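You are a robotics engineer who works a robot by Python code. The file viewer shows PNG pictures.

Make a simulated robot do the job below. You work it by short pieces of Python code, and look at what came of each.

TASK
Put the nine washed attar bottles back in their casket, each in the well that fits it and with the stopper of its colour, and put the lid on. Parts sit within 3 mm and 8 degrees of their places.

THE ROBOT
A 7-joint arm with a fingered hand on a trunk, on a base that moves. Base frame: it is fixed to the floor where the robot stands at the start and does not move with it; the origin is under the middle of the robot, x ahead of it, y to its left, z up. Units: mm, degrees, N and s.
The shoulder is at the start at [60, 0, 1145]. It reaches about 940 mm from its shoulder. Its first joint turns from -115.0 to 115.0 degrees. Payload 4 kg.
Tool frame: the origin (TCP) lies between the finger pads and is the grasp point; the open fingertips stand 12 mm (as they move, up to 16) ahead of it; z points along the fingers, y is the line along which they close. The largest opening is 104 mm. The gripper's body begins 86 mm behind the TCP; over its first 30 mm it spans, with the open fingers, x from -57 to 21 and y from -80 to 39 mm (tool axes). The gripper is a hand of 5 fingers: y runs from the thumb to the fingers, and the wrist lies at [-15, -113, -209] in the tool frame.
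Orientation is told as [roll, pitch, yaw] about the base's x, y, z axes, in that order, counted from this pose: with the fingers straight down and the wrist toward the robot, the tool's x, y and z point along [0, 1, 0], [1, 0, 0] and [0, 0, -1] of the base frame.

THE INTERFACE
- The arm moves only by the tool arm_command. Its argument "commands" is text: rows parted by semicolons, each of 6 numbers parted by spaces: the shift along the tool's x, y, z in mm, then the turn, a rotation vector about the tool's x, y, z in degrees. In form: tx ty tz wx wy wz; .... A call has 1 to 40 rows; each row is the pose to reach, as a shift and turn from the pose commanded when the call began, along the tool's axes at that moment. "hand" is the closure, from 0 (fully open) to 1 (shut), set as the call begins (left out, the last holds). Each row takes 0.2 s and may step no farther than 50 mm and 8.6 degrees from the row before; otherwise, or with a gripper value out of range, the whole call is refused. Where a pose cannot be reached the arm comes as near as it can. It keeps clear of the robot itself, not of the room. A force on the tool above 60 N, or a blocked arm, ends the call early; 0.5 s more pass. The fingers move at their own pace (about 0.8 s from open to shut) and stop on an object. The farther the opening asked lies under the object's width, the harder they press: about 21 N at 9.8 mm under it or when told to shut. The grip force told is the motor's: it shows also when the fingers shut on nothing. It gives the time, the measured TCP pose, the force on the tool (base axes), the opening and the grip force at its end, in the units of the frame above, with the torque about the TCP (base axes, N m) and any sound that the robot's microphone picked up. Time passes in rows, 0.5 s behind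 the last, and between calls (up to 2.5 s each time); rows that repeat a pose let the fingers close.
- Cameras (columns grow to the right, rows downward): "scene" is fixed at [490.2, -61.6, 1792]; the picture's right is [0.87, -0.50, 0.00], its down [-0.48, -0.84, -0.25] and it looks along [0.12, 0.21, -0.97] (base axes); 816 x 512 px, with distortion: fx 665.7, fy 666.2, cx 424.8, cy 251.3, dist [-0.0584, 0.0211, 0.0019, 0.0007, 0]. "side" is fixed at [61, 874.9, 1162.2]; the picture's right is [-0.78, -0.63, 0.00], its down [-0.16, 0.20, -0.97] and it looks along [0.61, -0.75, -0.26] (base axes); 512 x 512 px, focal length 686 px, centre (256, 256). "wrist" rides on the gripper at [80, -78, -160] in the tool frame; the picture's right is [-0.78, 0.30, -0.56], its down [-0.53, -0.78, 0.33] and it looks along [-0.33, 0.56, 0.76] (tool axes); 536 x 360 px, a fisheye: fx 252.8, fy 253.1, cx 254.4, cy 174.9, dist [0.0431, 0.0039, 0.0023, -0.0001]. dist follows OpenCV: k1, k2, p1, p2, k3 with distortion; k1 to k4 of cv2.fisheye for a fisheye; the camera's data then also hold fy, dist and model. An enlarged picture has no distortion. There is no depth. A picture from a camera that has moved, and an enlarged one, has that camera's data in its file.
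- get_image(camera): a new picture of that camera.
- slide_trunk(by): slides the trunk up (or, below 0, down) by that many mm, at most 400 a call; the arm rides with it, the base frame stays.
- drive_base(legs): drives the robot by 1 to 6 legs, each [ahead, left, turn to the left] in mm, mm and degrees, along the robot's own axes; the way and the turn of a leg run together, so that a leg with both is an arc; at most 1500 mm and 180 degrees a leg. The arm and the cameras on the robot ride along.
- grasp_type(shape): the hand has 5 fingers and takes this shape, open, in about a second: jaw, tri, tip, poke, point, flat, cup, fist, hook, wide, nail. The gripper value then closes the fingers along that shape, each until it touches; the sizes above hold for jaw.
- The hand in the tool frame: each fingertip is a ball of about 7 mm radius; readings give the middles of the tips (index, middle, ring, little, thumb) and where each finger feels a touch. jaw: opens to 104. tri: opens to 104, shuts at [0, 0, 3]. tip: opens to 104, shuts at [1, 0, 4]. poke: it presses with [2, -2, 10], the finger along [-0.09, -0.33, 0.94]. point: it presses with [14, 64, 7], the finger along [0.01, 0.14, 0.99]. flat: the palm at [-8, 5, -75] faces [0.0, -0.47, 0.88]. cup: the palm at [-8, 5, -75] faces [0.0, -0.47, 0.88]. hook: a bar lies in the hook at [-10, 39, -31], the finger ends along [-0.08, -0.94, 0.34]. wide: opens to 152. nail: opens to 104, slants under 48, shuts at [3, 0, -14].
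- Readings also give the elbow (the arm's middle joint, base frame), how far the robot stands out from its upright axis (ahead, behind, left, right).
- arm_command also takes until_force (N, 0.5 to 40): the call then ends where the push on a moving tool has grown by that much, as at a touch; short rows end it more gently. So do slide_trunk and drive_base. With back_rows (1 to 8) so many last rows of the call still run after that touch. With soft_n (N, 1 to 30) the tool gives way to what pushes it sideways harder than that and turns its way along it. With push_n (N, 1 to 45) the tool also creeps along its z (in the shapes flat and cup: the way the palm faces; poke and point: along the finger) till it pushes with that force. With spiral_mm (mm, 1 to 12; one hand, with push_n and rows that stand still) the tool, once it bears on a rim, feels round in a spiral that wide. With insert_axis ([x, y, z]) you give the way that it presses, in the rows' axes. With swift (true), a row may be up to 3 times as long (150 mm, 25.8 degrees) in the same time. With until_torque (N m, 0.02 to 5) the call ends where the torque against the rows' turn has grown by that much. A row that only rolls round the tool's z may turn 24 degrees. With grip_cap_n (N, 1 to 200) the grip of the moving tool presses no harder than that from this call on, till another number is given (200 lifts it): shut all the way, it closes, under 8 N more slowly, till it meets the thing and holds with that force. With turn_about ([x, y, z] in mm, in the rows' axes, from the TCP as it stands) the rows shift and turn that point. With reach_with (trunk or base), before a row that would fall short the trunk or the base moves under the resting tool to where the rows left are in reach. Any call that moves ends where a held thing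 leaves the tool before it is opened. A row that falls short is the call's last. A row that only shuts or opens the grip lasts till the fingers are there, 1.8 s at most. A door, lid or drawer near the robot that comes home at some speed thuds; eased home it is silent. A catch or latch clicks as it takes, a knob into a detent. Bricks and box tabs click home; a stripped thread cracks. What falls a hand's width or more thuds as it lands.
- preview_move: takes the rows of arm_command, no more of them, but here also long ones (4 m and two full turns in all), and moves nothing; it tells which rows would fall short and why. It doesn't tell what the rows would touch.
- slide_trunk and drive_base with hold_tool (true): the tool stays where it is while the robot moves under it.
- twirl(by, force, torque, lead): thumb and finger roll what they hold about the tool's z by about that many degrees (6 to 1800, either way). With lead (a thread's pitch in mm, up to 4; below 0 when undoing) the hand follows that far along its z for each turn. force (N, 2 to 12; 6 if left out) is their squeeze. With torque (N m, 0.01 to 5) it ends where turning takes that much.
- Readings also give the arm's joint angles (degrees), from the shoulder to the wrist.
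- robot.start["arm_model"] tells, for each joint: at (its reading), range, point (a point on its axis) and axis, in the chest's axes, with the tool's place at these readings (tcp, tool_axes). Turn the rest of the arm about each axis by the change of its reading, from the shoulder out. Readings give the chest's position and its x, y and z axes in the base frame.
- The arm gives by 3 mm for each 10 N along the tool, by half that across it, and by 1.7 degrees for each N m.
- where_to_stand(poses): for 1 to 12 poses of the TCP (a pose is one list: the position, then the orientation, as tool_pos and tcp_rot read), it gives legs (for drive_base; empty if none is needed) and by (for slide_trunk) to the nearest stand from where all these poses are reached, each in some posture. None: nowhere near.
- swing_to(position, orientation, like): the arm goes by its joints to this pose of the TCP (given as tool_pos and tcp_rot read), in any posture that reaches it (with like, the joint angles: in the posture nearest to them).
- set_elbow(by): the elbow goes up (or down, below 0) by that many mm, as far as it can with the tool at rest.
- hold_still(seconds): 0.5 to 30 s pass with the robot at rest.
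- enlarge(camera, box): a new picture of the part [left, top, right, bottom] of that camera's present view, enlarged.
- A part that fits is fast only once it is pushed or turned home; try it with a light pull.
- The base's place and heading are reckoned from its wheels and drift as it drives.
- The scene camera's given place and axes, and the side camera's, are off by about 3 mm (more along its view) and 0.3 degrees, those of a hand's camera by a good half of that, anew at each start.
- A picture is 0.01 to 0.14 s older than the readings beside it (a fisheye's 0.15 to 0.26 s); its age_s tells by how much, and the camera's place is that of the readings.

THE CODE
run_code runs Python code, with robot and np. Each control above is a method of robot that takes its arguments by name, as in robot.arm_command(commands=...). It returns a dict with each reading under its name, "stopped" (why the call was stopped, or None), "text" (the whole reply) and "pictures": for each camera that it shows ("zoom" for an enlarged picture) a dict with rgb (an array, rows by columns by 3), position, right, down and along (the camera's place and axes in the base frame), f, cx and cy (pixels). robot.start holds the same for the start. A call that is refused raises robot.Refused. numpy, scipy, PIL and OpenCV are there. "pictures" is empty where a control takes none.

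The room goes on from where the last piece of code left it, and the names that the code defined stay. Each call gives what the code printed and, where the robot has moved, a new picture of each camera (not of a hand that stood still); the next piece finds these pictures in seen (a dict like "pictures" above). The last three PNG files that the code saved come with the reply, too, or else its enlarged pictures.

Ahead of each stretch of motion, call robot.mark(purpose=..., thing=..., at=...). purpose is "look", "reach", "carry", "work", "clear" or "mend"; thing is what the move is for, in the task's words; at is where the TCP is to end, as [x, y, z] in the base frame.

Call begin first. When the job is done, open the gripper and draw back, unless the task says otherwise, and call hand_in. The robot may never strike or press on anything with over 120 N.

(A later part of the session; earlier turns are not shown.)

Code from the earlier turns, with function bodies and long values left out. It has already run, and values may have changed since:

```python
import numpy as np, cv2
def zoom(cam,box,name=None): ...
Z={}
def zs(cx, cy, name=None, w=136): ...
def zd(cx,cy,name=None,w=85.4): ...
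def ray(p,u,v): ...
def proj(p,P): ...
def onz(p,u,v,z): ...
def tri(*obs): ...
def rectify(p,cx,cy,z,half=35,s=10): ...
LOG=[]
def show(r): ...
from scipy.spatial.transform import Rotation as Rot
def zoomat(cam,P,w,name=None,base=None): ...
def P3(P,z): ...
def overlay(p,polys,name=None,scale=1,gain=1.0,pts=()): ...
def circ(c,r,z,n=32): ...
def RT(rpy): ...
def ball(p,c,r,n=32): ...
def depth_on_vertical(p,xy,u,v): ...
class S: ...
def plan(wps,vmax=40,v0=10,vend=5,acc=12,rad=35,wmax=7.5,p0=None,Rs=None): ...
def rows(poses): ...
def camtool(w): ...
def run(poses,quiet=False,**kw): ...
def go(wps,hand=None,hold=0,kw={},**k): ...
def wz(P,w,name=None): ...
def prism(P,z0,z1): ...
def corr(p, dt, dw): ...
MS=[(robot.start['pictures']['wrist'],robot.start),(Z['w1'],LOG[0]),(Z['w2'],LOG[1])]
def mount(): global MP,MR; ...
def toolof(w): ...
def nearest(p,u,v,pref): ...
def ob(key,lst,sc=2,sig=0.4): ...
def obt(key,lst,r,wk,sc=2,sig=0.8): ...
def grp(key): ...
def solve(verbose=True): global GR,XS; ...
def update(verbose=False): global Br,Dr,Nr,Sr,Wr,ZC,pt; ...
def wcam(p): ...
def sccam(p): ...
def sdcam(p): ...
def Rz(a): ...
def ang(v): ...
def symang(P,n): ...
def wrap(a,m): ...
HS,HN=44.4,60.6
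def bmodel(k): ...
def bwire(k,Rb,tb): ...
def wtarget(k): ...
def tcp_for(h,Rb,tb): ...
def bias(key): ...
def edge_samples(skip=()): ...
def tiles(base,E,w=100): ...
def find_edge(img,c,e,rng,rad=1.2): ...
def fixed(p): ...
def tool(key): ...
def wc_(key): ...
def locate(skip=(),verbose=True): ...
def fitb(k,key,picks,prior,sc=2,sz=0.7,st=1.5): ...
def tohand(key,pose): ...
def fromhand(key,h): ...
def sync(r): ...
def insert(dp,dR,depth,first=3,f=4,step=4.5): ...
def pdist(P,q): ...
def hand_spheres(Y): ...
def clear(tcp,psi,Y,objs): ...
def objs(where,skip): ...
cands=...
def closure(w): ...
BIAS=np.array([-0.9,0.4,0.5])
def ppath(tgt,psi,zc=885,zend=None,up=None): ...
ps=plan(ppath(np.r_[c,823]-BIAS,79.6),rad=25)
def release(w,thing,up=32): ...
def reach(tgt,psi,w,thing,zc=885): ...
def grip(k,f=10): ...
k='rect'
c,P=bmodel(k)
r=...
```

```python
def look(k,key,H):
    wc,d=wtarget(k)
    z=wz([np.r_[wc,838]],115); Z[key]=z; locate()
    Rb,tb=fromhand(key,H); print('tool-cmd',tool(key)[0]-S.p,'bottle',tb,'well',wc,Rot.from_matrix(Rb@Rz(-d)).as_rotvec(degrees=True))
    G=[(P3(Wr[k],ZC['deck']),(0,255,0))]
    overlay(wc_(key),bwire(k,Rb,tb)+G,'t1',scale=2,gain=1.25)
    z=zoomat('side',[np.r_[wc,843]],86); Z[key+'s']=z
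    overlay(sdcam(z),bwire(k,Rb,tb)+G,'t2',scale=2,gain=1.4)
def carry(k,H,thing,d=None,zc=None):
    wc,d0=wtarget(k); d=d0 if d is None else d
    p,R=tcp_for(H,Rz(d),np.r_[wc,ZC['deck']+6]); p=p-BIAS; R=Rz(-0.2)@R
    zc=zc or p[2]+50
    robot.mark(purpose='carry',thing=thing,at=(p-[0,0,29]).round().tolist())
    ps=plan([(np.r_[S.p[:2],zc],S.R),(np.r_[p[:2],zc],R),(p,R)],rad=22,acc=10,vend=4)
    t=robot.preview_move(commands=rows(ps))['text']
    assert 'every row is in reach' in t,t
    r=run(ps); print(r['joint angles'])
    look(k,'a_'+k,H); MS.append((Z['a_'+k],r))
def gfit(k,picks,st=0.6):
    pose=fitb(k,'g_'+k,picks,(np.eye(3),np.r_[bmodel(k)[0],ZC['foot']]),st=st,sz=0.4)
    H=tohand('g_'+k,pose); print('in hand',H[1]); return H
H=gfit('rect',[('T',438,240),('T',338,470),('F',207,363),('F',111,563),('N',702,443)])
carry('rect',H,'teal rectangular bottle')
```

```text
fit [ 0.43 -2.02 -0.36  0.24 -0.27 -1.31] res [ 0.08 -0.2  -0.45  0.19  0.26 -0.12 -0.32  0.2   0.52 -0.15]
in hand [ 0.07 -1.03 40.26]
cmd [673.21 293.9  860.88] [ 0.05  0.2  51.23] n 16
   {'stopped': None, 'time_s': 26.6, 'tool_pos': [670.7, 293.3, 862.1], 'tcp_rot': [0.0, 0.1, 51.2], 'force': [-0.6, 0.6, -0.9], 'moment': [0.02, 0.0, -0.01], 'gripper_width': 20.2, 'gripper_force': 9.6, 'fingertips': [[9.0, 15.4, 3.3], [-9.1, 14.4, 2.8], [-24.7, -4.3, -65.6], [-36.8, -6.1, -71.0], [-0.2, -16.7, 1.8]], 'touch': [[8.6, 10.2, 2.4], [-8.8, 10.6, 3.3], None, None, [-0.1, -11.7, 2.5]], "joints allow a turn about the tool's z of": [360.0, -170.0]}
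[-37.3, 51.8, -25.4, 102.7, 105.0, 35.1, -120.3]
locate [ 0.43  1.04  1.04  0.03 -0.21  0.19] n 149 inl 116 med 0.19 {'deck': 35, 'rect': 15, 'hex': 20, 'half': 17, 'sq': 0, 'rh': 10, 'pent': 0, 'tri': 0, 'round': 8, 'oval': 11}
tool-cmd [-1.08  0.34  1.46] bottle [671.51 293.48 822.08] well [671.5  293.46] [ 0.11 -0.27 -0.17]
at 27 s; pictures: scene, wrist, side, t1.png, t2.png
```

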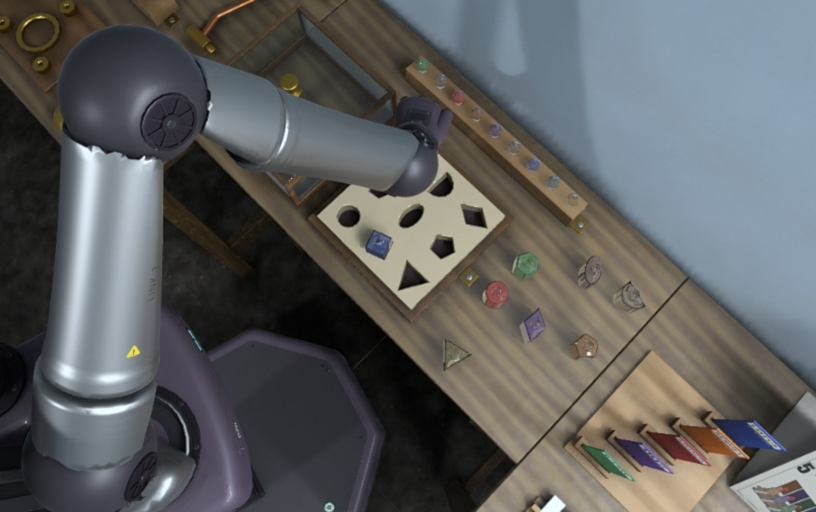

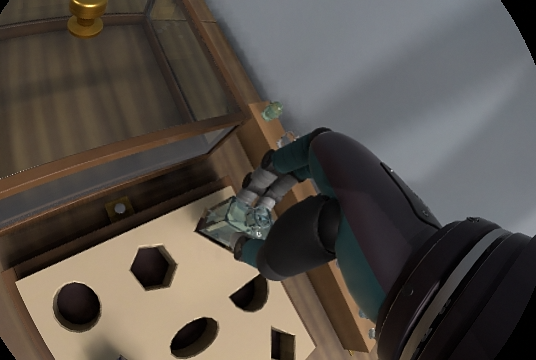

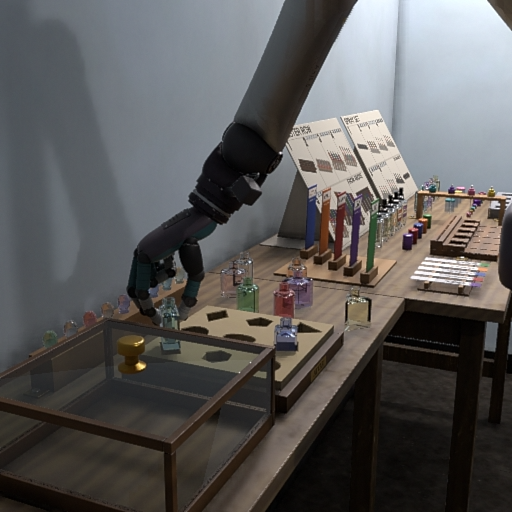

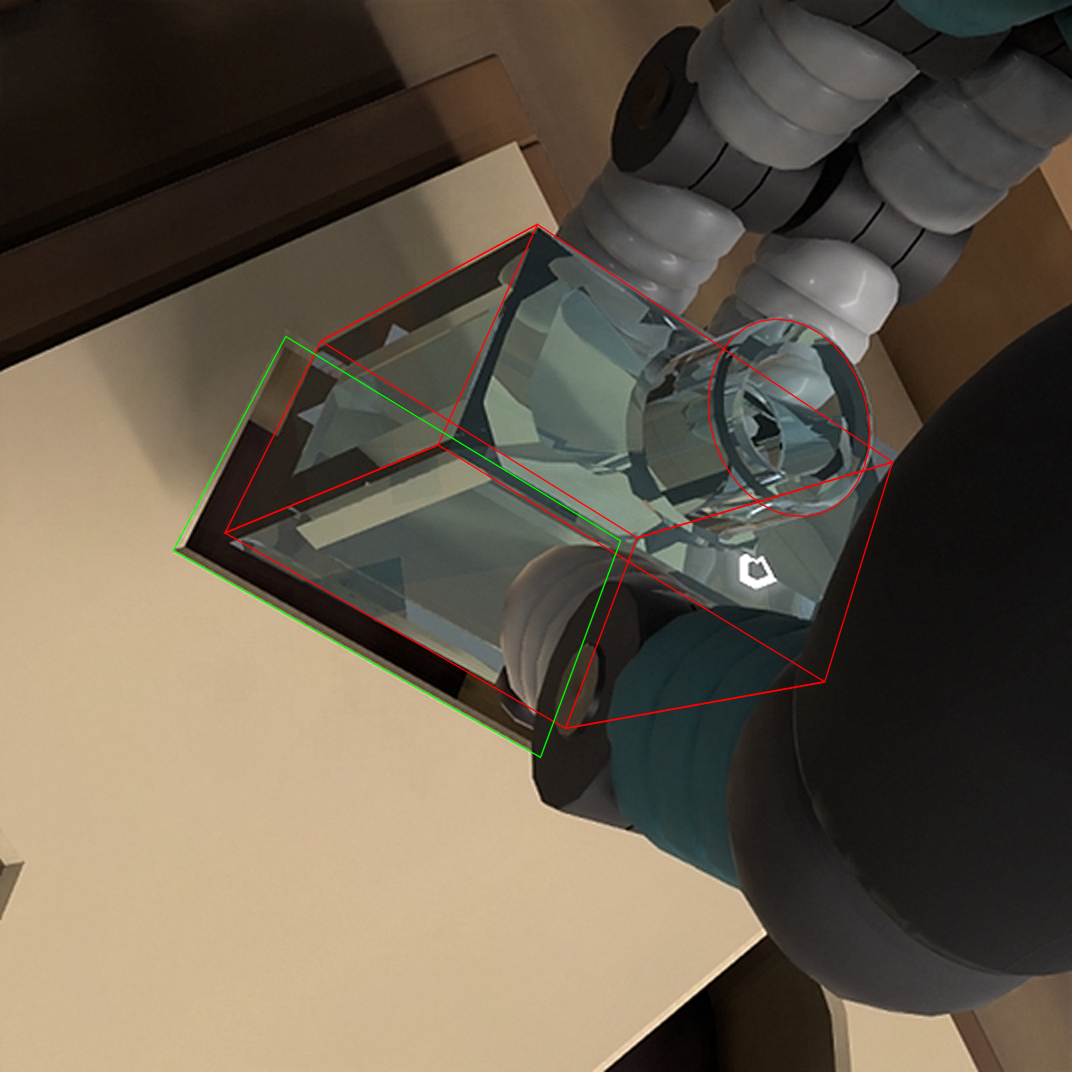

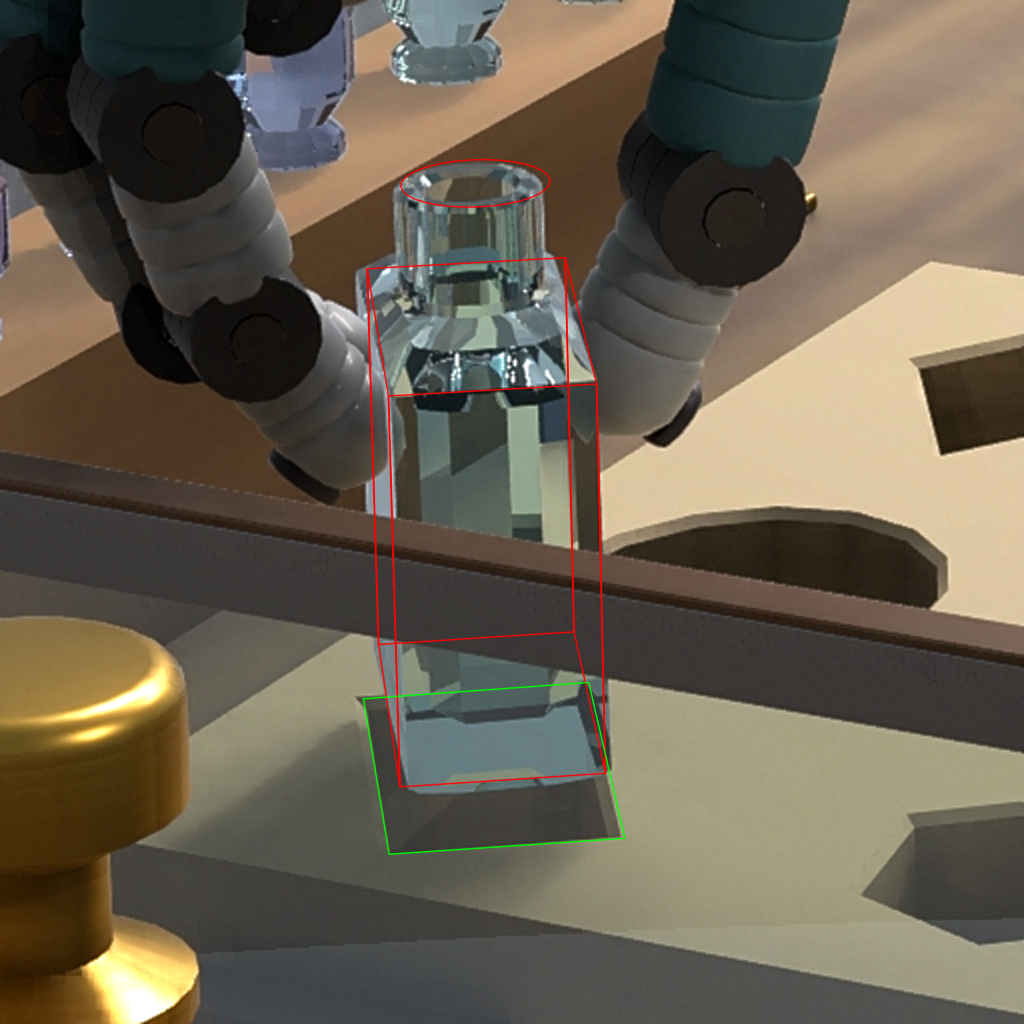

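```python
r=insert(np.array([0.2,0.25]),np.eye(3),30.0)
if not r['stopped'] and r['force'][2]<3.5:
    r=release(34,'teal rectangular bottle')
    k='round';c,P=bmodel(k)
    r=reach(np.r_[c,823],62,48,'red round bottle')
    if not r['stopped'] and np.linalg.norm(np.array(r['tool_pos'])-S.p)<4: r=grip(k)
```

```text
cmd [673.41 294.15 830.88] [ 0.05  0.2  51.23] n 9
   {'stopped': None, 'time_s': 28.7, 'tool_pos': [671.3, 294.5, 831.7], 'tcp_rot': [0.0, 0.1, 51.3], 'force': [-0.5, 0.5, 0.2], 'moment': [0.02, 0.03, -0.03], 'gripper_width': 20.2, 'gripper_force': 9.9, 'fingertips': [[9.0, 15.4, 3.3], [-9.1, 14.4, 2.8], [-24.7, -4.3, -65.6], [-36.8, -6.1, -71.0], [-0.2, -16.7, 1.8]], 'touch': [[8.7, 10.0, 3.3], [-9.4, 10.1, 2.6], None, None, [-0.3, -11.9, 2.1]], "joints allow a turn about the tool's z of": [360.0, -160.0]}
cmd [673.57  42.18 822.5 ] [ 0.  0. 62.] n 12
   {'stopped': None, 'time_s': 33.7, 'tool_pos': [671.7, 40.8, 823.1], 'tcp_rot': [0.1, 0.1, 62.3], 'force': [-0.2, 0.6, -0.1], 'moment': [0.02, 0.03, 0.04], 'gripper_width': 47.0, 'gripper_force': 0.0, 'fingertips': [[9.4, 30.6, 3.6], [-8.8, 29.8, 4.4], [-25.0, -7.0, -54.7], [-37.0, -9.7, -61.5], [-0.4, -31.1, 2.4]], "joints allow a turn about the tool's z of": [360.0, -150.0]}
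[-7.3, 61.6, -32.4, 96.7, 88.6, 61.7, -141.5]
cmd [673.57  42.18 822.5 ] [ 0.  0. 62.] n 2
   {'stopped': None, 'time_s': 35.4, 'tool_pos': [671.8, 40.8, 823.0], 'tcp_rot': [0.1, 0.2, 62.3], 'force': [0.4, 0.5, 0.7], 'mean force': [-0.08, -0.26, 0.04], 'moment': [0.02, 0.02, -0.01], 'gripper_width': 28.3, 'gripper_force': 7.7, 'fingertips': [[8.8, 19.7, 4.2], [-9.0, 18.9, 3.7], [-24.7, -7.2, -59.5], [-35.4, -7.7, -66.5], [0.1, -23.1, 2.9]], 'touch': [[6.6, 15.0, 4.0], [-6.5, 14.8, 4.6], None, None, [-1.3, -18.5, 3.3]], "joints allow a turn about the tool's z of": [360.0, -150.0]}
tool-cmd [-2.52 -0.89  0.23]
at 35 s; pictures: scene, wrist, side, t1.png
```

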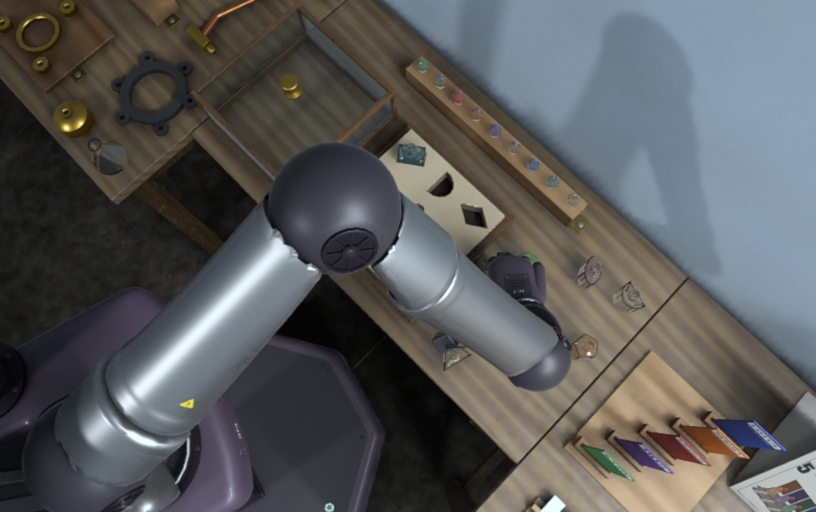

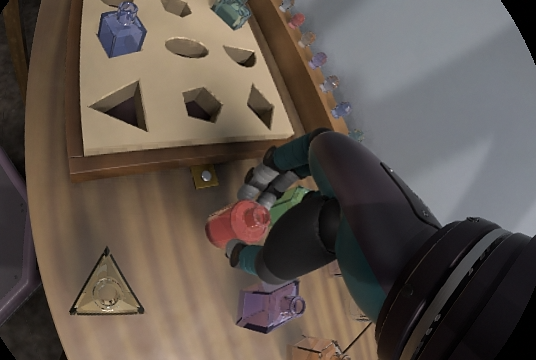

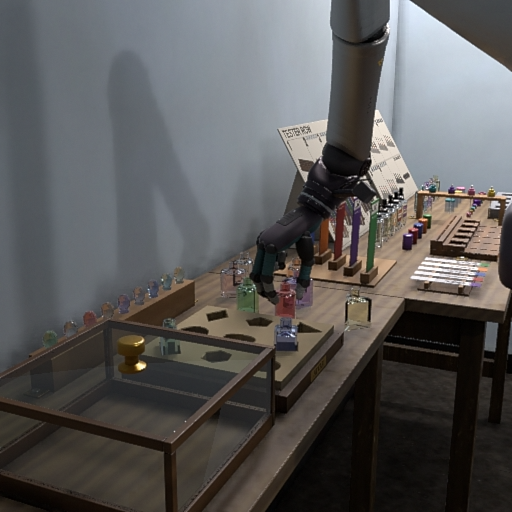

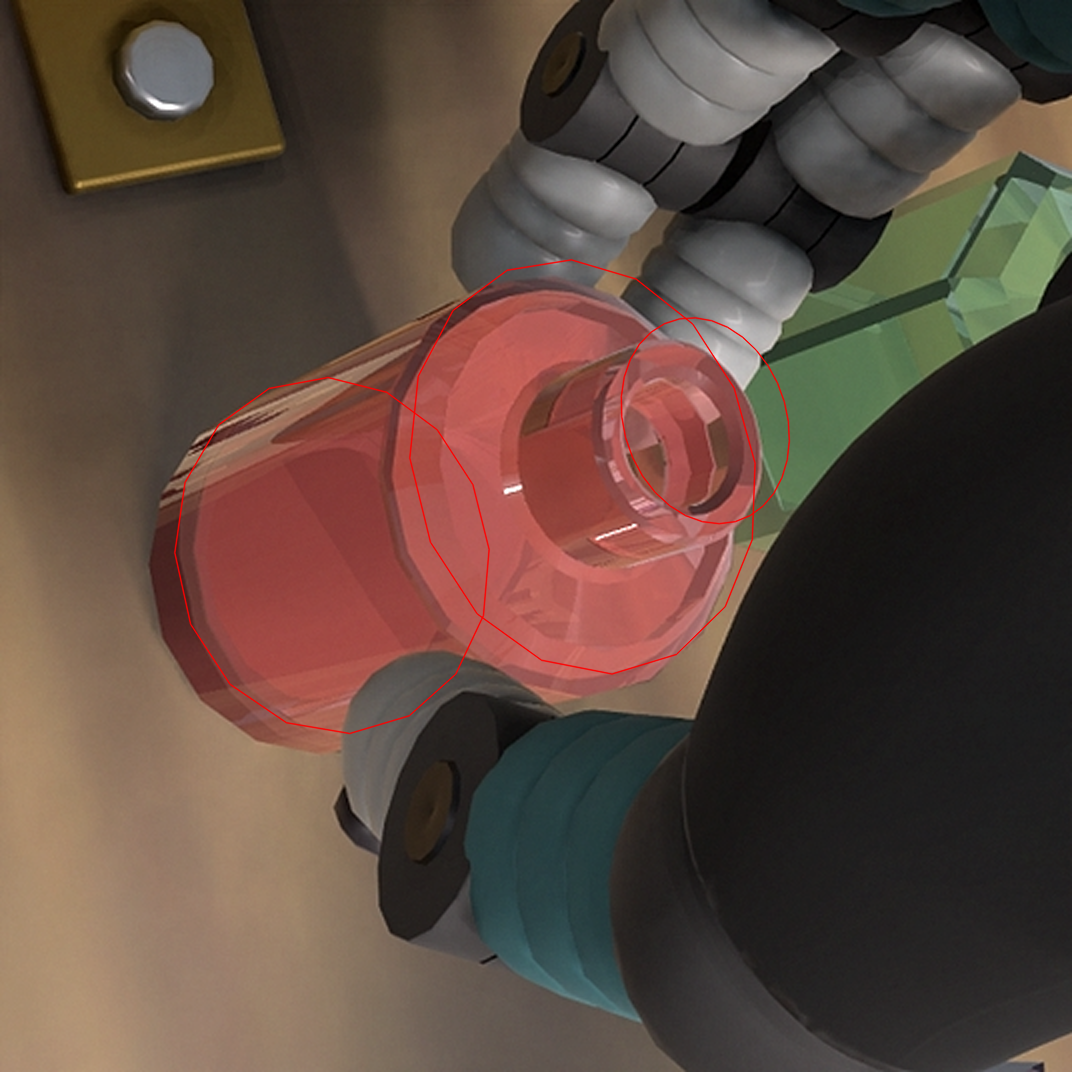

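```python
H=gfit('round',[('N',679,442),('F',150,571),('F',324,752),('T',386,477),('T',548,280)])
_wt=wtarget
def wtarget(k):
    wc,d=_wt(k); return (wc,-28.) if k=='round' else (wc,d)
BIAS=np.array([-1.2,0.3,0.9])
carry('round',H,'red round bottle')
```

```text
fit [-2.41 -1.73 -0.23  0.06  0.01 -0.47] res [ 0.32 -0.05 -0.05 -0.11  0.09  0.14 -0.38  0.13  0.1  -0.16]
in hand [ 0.44 -0.63 40.72]
cmd [542.45 258.36 860.94] [ 0.07  0.19 34.44] n 13
   {'stopped': None, 'time_s': 38.5, 'tool_pos': [540.6, 259.7, 861.8], 'tcp_rot': [0.1, 0.2, 34.6], 'force': [-0.5, 0.0, -1.1], 'moment': [0.03, 0.02, 0.01], 'gripper_width': 27.3, 'gripper_force': 10.1, 'fingertips': [[9.2, 18.7, 3.7], [-8.1, 18.8, 4.4], [-25.1, -5.3, -66.2], [-37.2, -5.7, -71.1], [0.1, -23.1, 2.9]], 'touch': [[7.7, 14.7, 3.9], [-5.4, 15.4, 3.9], None, None, [0.2, -19.2, 3.1]], "joints allow a turn about the tool's z of": [350.0, -230.0]}
[-53.3, 44.6, -31.4, 131.1, 144.6, 36.1, -140.4]
locate [ 0.71  0.63 -0.06 -0.19  0.02  0.06] n 135 inl 95 med 0.28 {'deck': 57, 'rect': 1, 'hex': 0, 'half': 7, 'sq': 7, 'rh': 0, 'pent': 4, 'tri': 17, 'round': 2, 'oval': 0}
tool-cmd [-0.85  0.09  2.35] bottle [540.68 258.35 822.57] well [540.34 258.62] [-0.08  0.    0.11]
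at 38 s; pictures: scene, wrist, side, t1.png, t2.png
```

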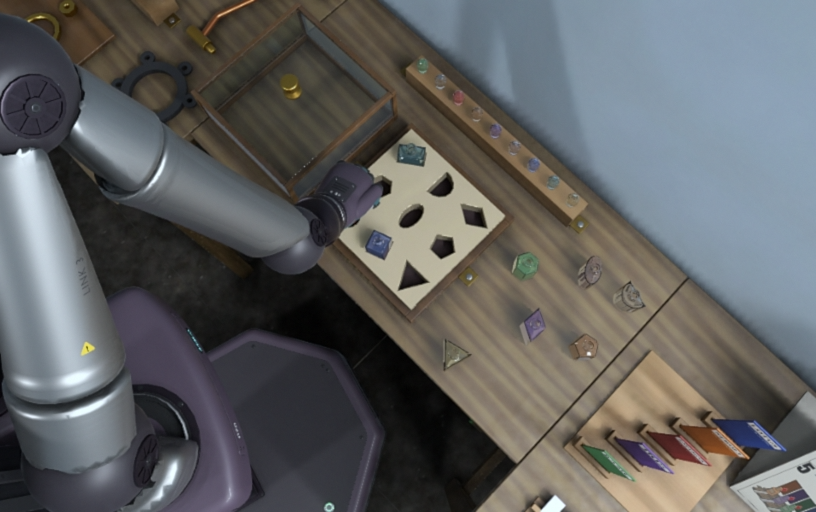

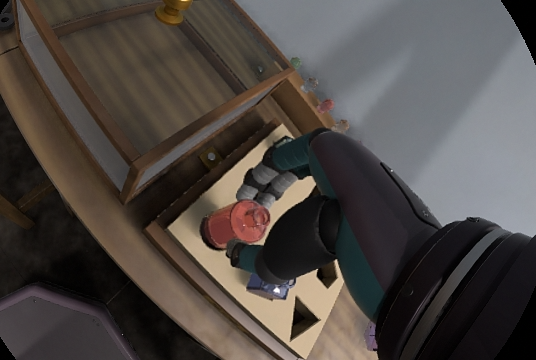

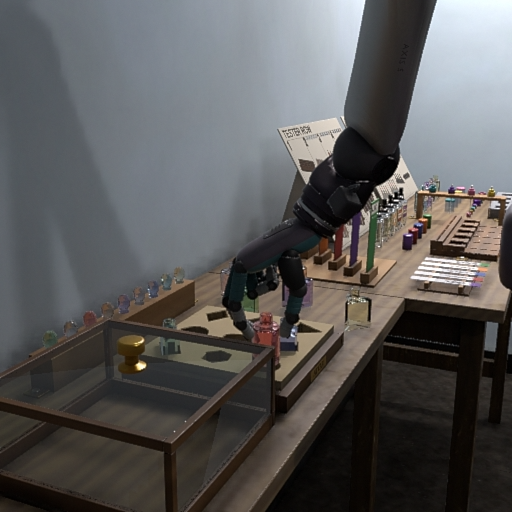

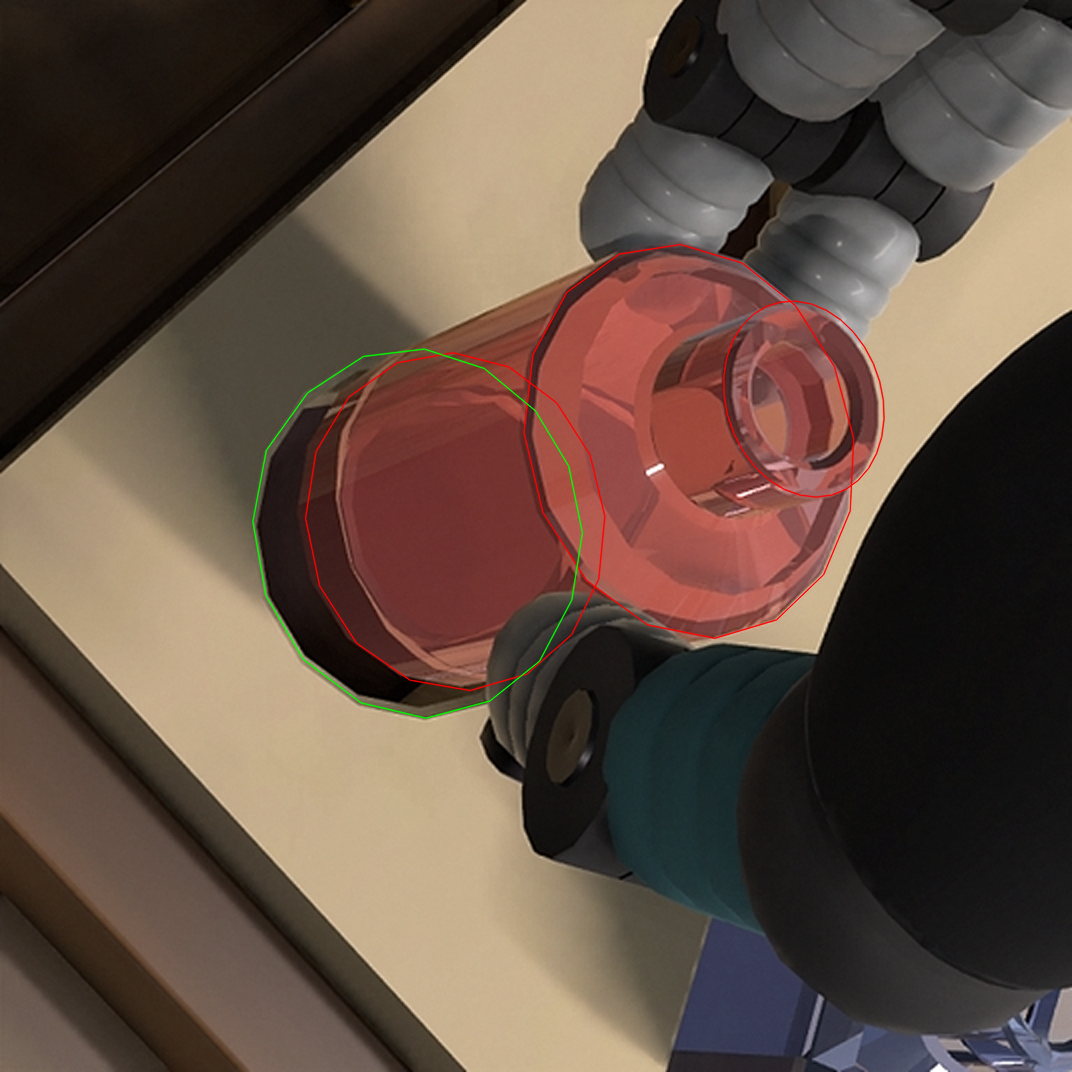

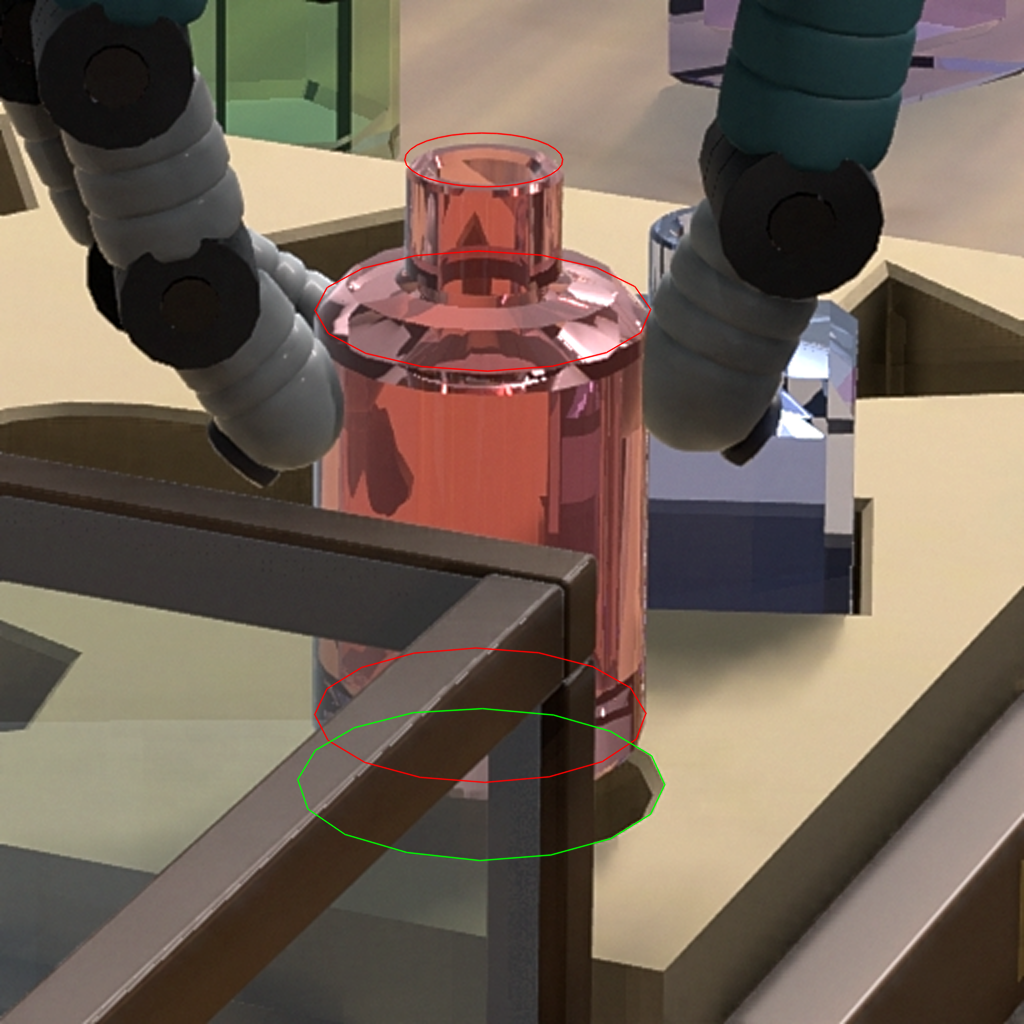

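```python
def seat_and_next(dp,depth,wrel,thing,nk,psi,w,nthing,z=823,dR=np.eye(3),off=(0,0),zc=885):
    r=insert(np.array(dp),dR,depth)
    if not r['stopped'] and r['force'][2]<3.5:
        r=release(wrel,thing)
        c,P=bmodel(nk)
        r=reach(np.r_[c,z]+RT([0,0,psi])@np.r_[off,0],psi,w,nthing,zc=zc)
        if not r['stopped'] and np.linalg.norm(np.array(r['tool_pos'])-S.p)<4.5: r=grip(nk)
    return r
r=seat_and_next([-0.65,0.35],29.7,43,'red round bottle','hex',18,46,'green hexagonal bottle')
```

```text
cmd [541.8  258.71 831.24] [ 0.07  0.19 34.44] n 9
   {'stopped': None, 'time_s': 40.7, 'tool_pos': [540.8, 259.2, 833.3], 'tcp_rot': [0.1, 0.1, 34.6], 'force': [0.4, 0.1, 1.4], 'moment': [-0.03, 0.02, -0.04], 'gripper_width': 26.7, 'gripper_force': 9.8, 'fingertips': [[9.4, 20.1, 3.6], [-9.2, 19.8, 4.6], [-25.1, -5.3, -66.2], [-37.2, -5.7, -71.1], [1.1, -24.1, 3.3]], 'touch': [[8.3, 15.4, 4.6], [-7.3, 15.1, 4.1], None, None, [0.2, -16.5, 3.0]], "joints allow a turn about the tool's z of": [350.0, -230.0]}
cmd [736.28  56.6  822.1 ] [ 0.  0. 18.] n 13
   {'stopped': None, 'time_s': 45.9, 'tool_pos': [734.2, 57.5, 822.7], 'tcp_rot': [-0.1, 0.2, 18.3], 'force': [0.7, -0.3, -0.8], 'moment': [0.0, 0.0, -0.01], 'gripper_width': 44.6, 'gripper_force': 0.0, 'fingertips': [[9.3, 29.4, 4.2], [-7.9, 30.1, 3.8], [-24.7, -6.9, -55.7], [-36.2, -8.2, -63.0], [-0.4, -30.6, 2.6]], "joints allow a turn about the tool's z of": [360.0, -140.0]}
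[-16.2, 60.0, -30.9, 100.3, 117.2, 36.3, -120.0]
cmd [736.28  56.6  822.1 ] [ 0.  0. 18.] n 2
   {'stopped': None, 'time_s': 47.7, 'tool_pos': [734.2, 57.6, 822.4], 'tcp_rot': [-0.1, 0.2, 18.3], 'force': [0.6, 0.1, -0.8], 'mean force': [-0.04, 0.04, -0.07], 'moment': [-0.01, -0.02, -0.01], 'gripper_width': 28.4, 'gripper_force': 10.0, 'fingertips': [[8.6, 21.5, 4.0], [-8.6, 20.7, 3.3], [-25.1, -7.7, -60.9], [-35.4, -6.8, -67.2], [-0.1, -21.6, 3.3]], 'touch': [[9.4, 16.1, 3.3], [-9.2, 15.7, 3.8], None, None, [-0.6, -15.4, 2.8]], "joints allow a turn about the tool's z of": [360.0, -140.0]}
tool-cmd [-2.08 -1.11 -0.56]
at 48 s; pictures: scene, wrist, side, t1.png
```

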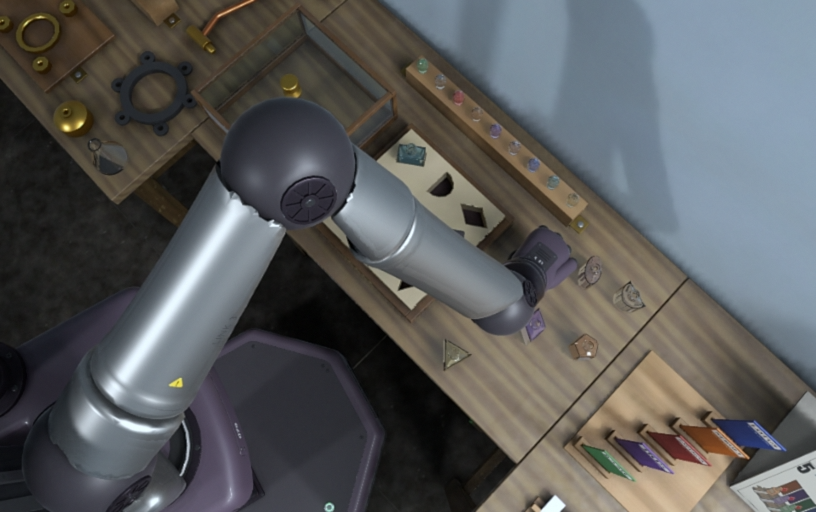

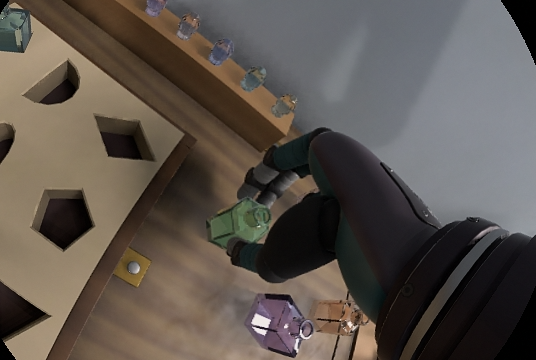

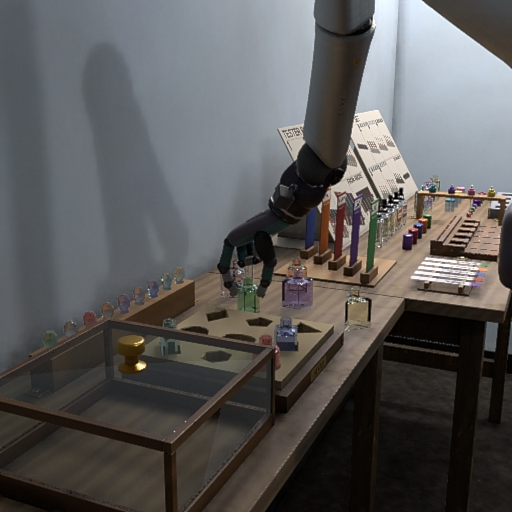

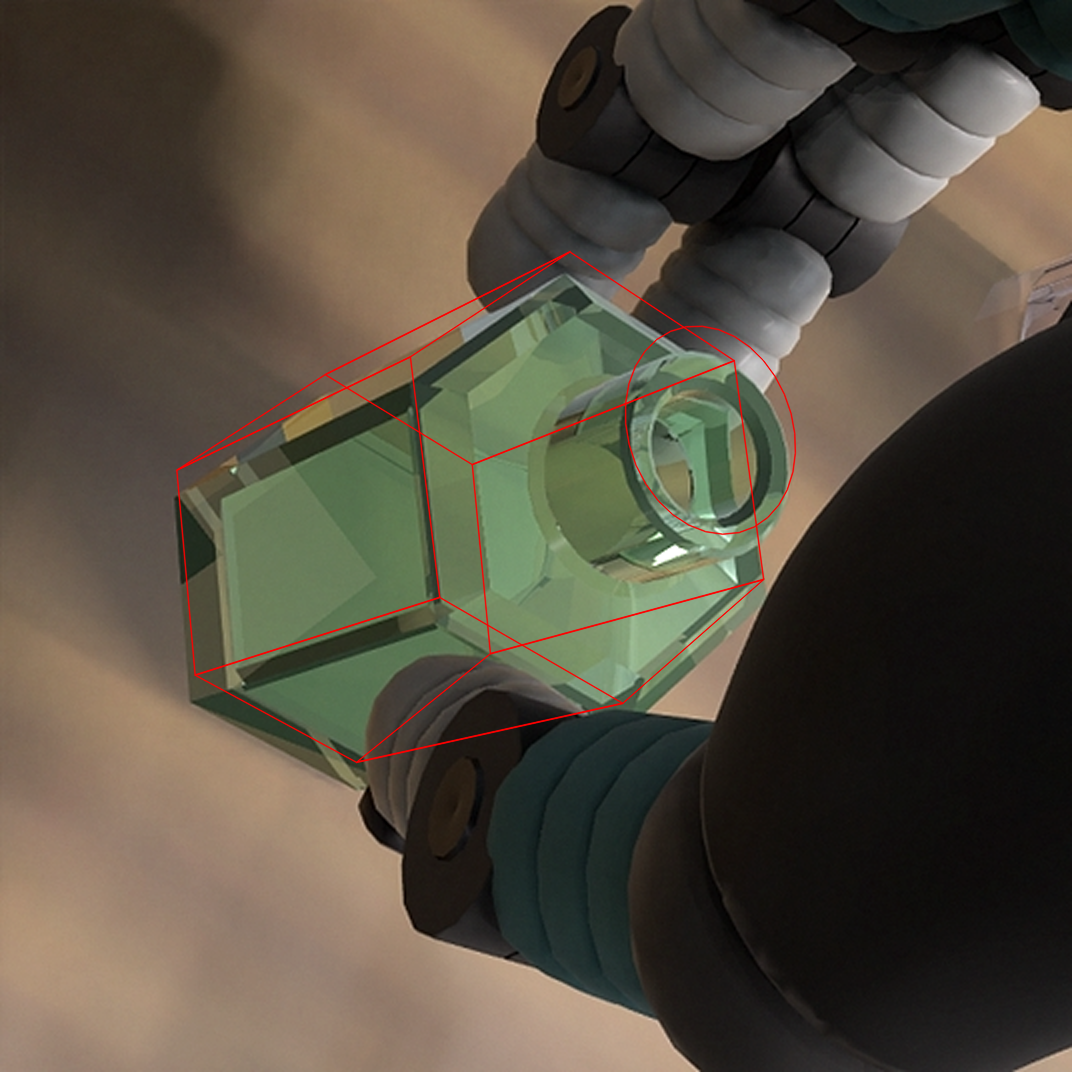

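```python
locate(skip=('sq','rect','round')); print('tool-cmd',tool('g_hex')[0]-S.p)
H=gfit('hex',[('N',705,456),('F',174,498),('F',191,701),('F',354,788),('T',566,275),('T',408,384),('T',437,626)])
carry('hex',H,'green hexagonal bottle')
```

```text
locate [ 1.01  0.69 -0.03  0.03 -0.03  0.  ] n 125 inl 111 med 0.17 {'deck': 46, 'rect': 0, 'hex': 0, 'half': 18, 'sq': 0, 'rh': 25, 'pent': 22, 'tri': 0, 'round': 0, 'oval': 0}
tool-cmd [-0.98 -0.32 -0.56]
fit [-0.71 -0.5  -0.13 -0.27  0.05  0.04] res [ 0.39 -0.06 -0.1  -0.25  0.09  0.08  0.05  0.04 -0.01  0.15 -0.24 -0.02 -0.13  0.02]
in hand [ 0.3  -0.97 39.42]
cmd [607.97 275.72 859.65] [ 0.17 -0.19 25.6 ] n 13
   {'stopped': None, 'time_s': 50.7, 'tool_pos': [605.2, 276.0, 860.4], 'tcp_rot': [0.3, -0.1, 25.7], 'force': [0.2, -0.2, -1.5], 'moment': [0.04, 0.01, 0.01], 'gripper_width': 27.9, 'gripper_force': 10.0, 'fingertips': [[8.6, 21.5, 4.0], [-8.6, 20.7, 3.3], [-25.3, -4.4, -65.6], [-36.2, -5.4, -71.2], [-0.1, -21.6, 3.3]], 'touch': [[9.1, 15.7, 4.5], [-9.5, 16.5, 4.0], None, None, [-0.4, -15.4, 3.0]], "joints allow a turn about the tool's z of": [340.0, -220.0]}
[-54.8, 49.0, -34.0, 120.0, 141.9, 28.0, -125.4]
locate [ 1.64 -0.15  4.21 -0.04  0.    0.09] n 134 inl 106 med 0.17 {'deck': 49, 'rect': 4, 'hex': 12, 'half': 6, 'sq': 4, 'rh': 0, 'pent': 12, 'tri': 10, 'round': 4, 'oval': 5}
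tool-cmd [-1.33  0.09  4.49] bottle [605.59 275.88 824.72] well [605.84 276.03] [ 0.09  0.17 -0.08]
at 51 s; pictures: scene, wrist, side, t1.png, t2.png
```

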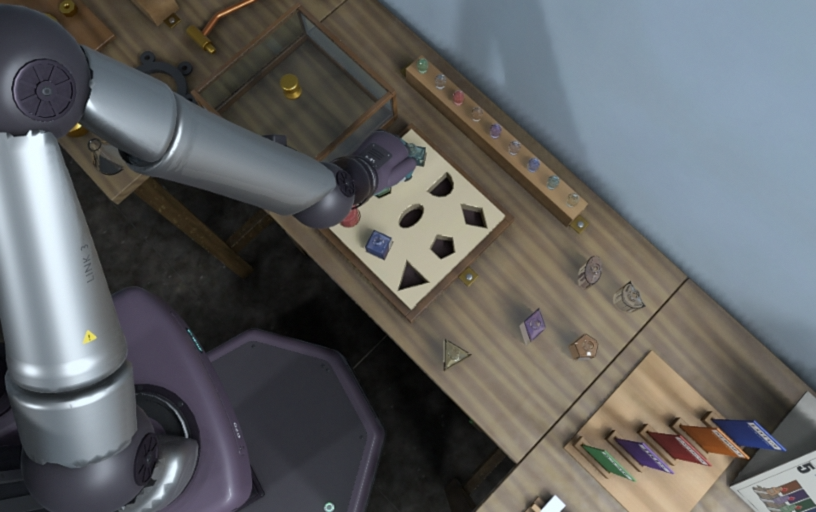

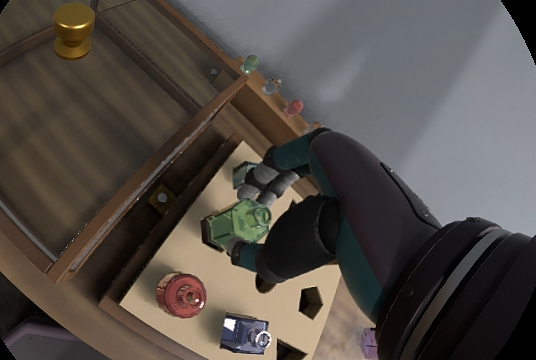

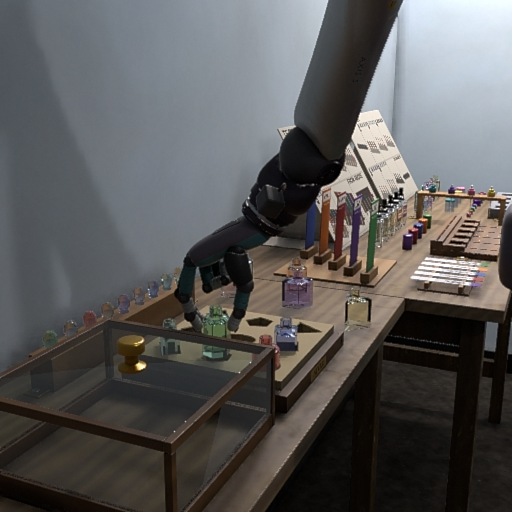

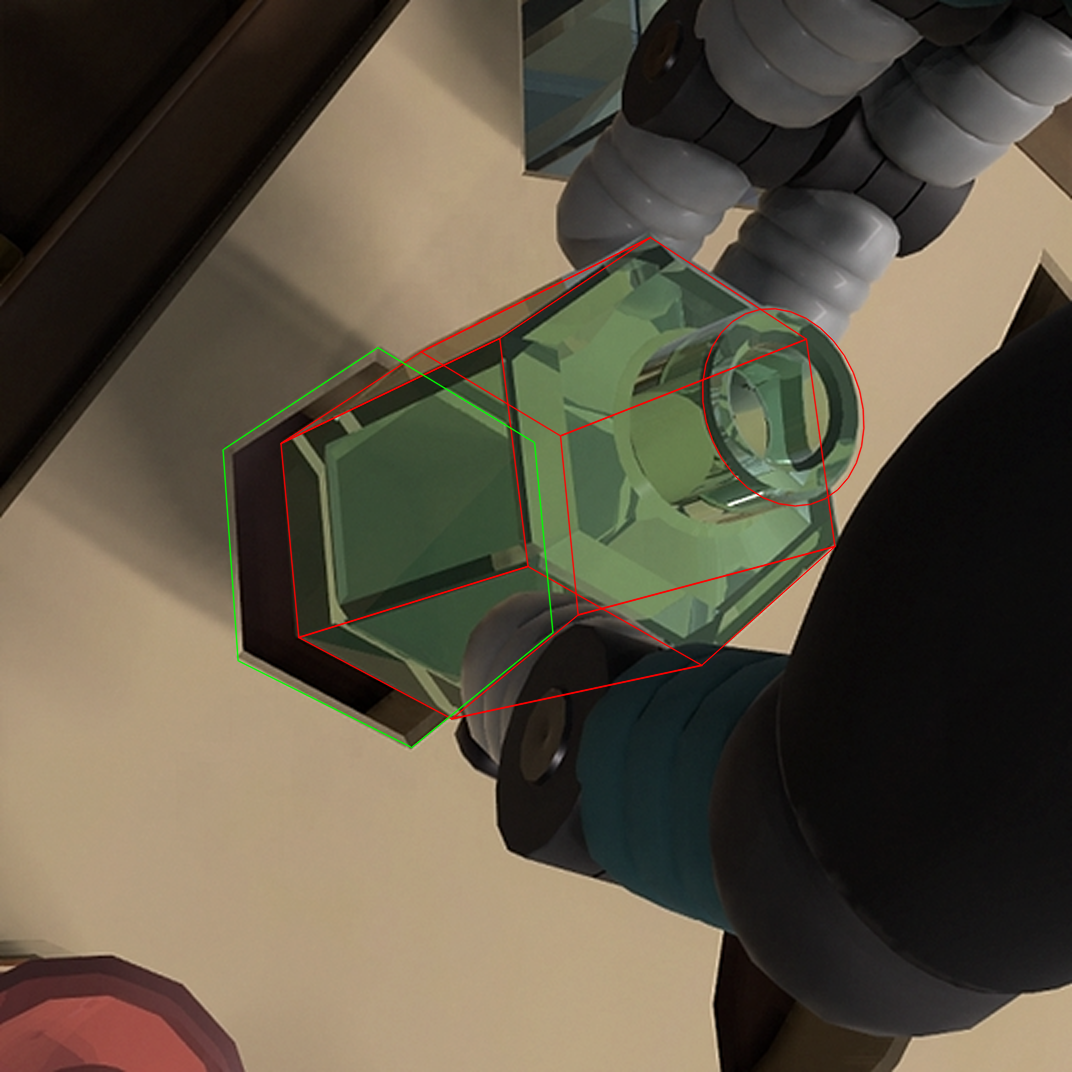

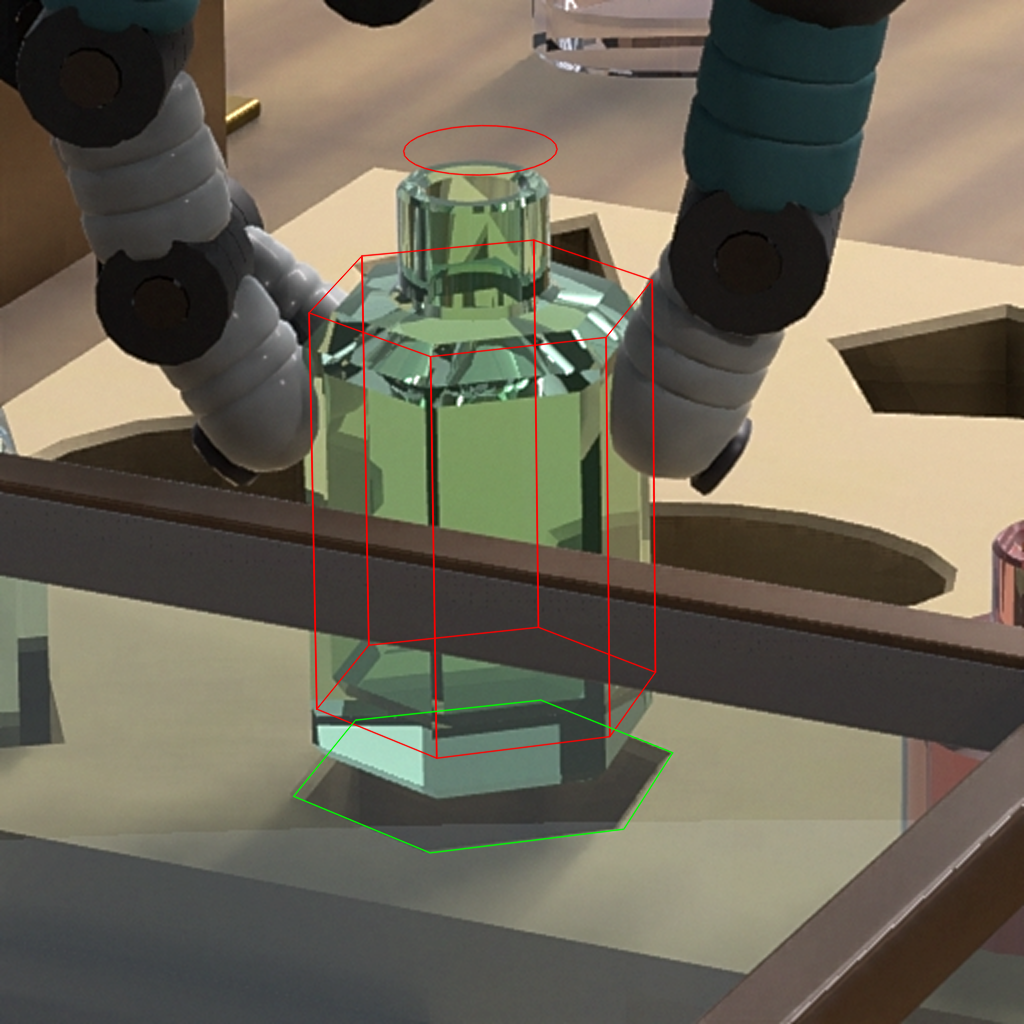

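```python
rr=robot.get_image(camera='wrist'); print(rr['text'], rr['pictures']['wrist']['position'],Z['a_hex']['position'])
look('hex','a_hex2',H)
```

```text
taken [ 499.9  315.  1021.2] [ 499.9  315.  1021.2]
locate [ 1.66 -0.15  4.27 -0.03  0.01  0.07] n 140 inl 112 med 0.15 {'deck': 53, 'rect': 5, 'hex': 12, 'half': 6, 'sq': 6, 'rh': 0, 'pent': 12, 'tri': 10, 'round': 3, 'oval': 5}
tool-cmd [-1.32  0.08  4.54] bottle [605.6  275.88 824.77] well [605.84 276.03] [ 0.1   0.17 -0.1 ]
at 51 s; pictures: t1.png, t2.png
```

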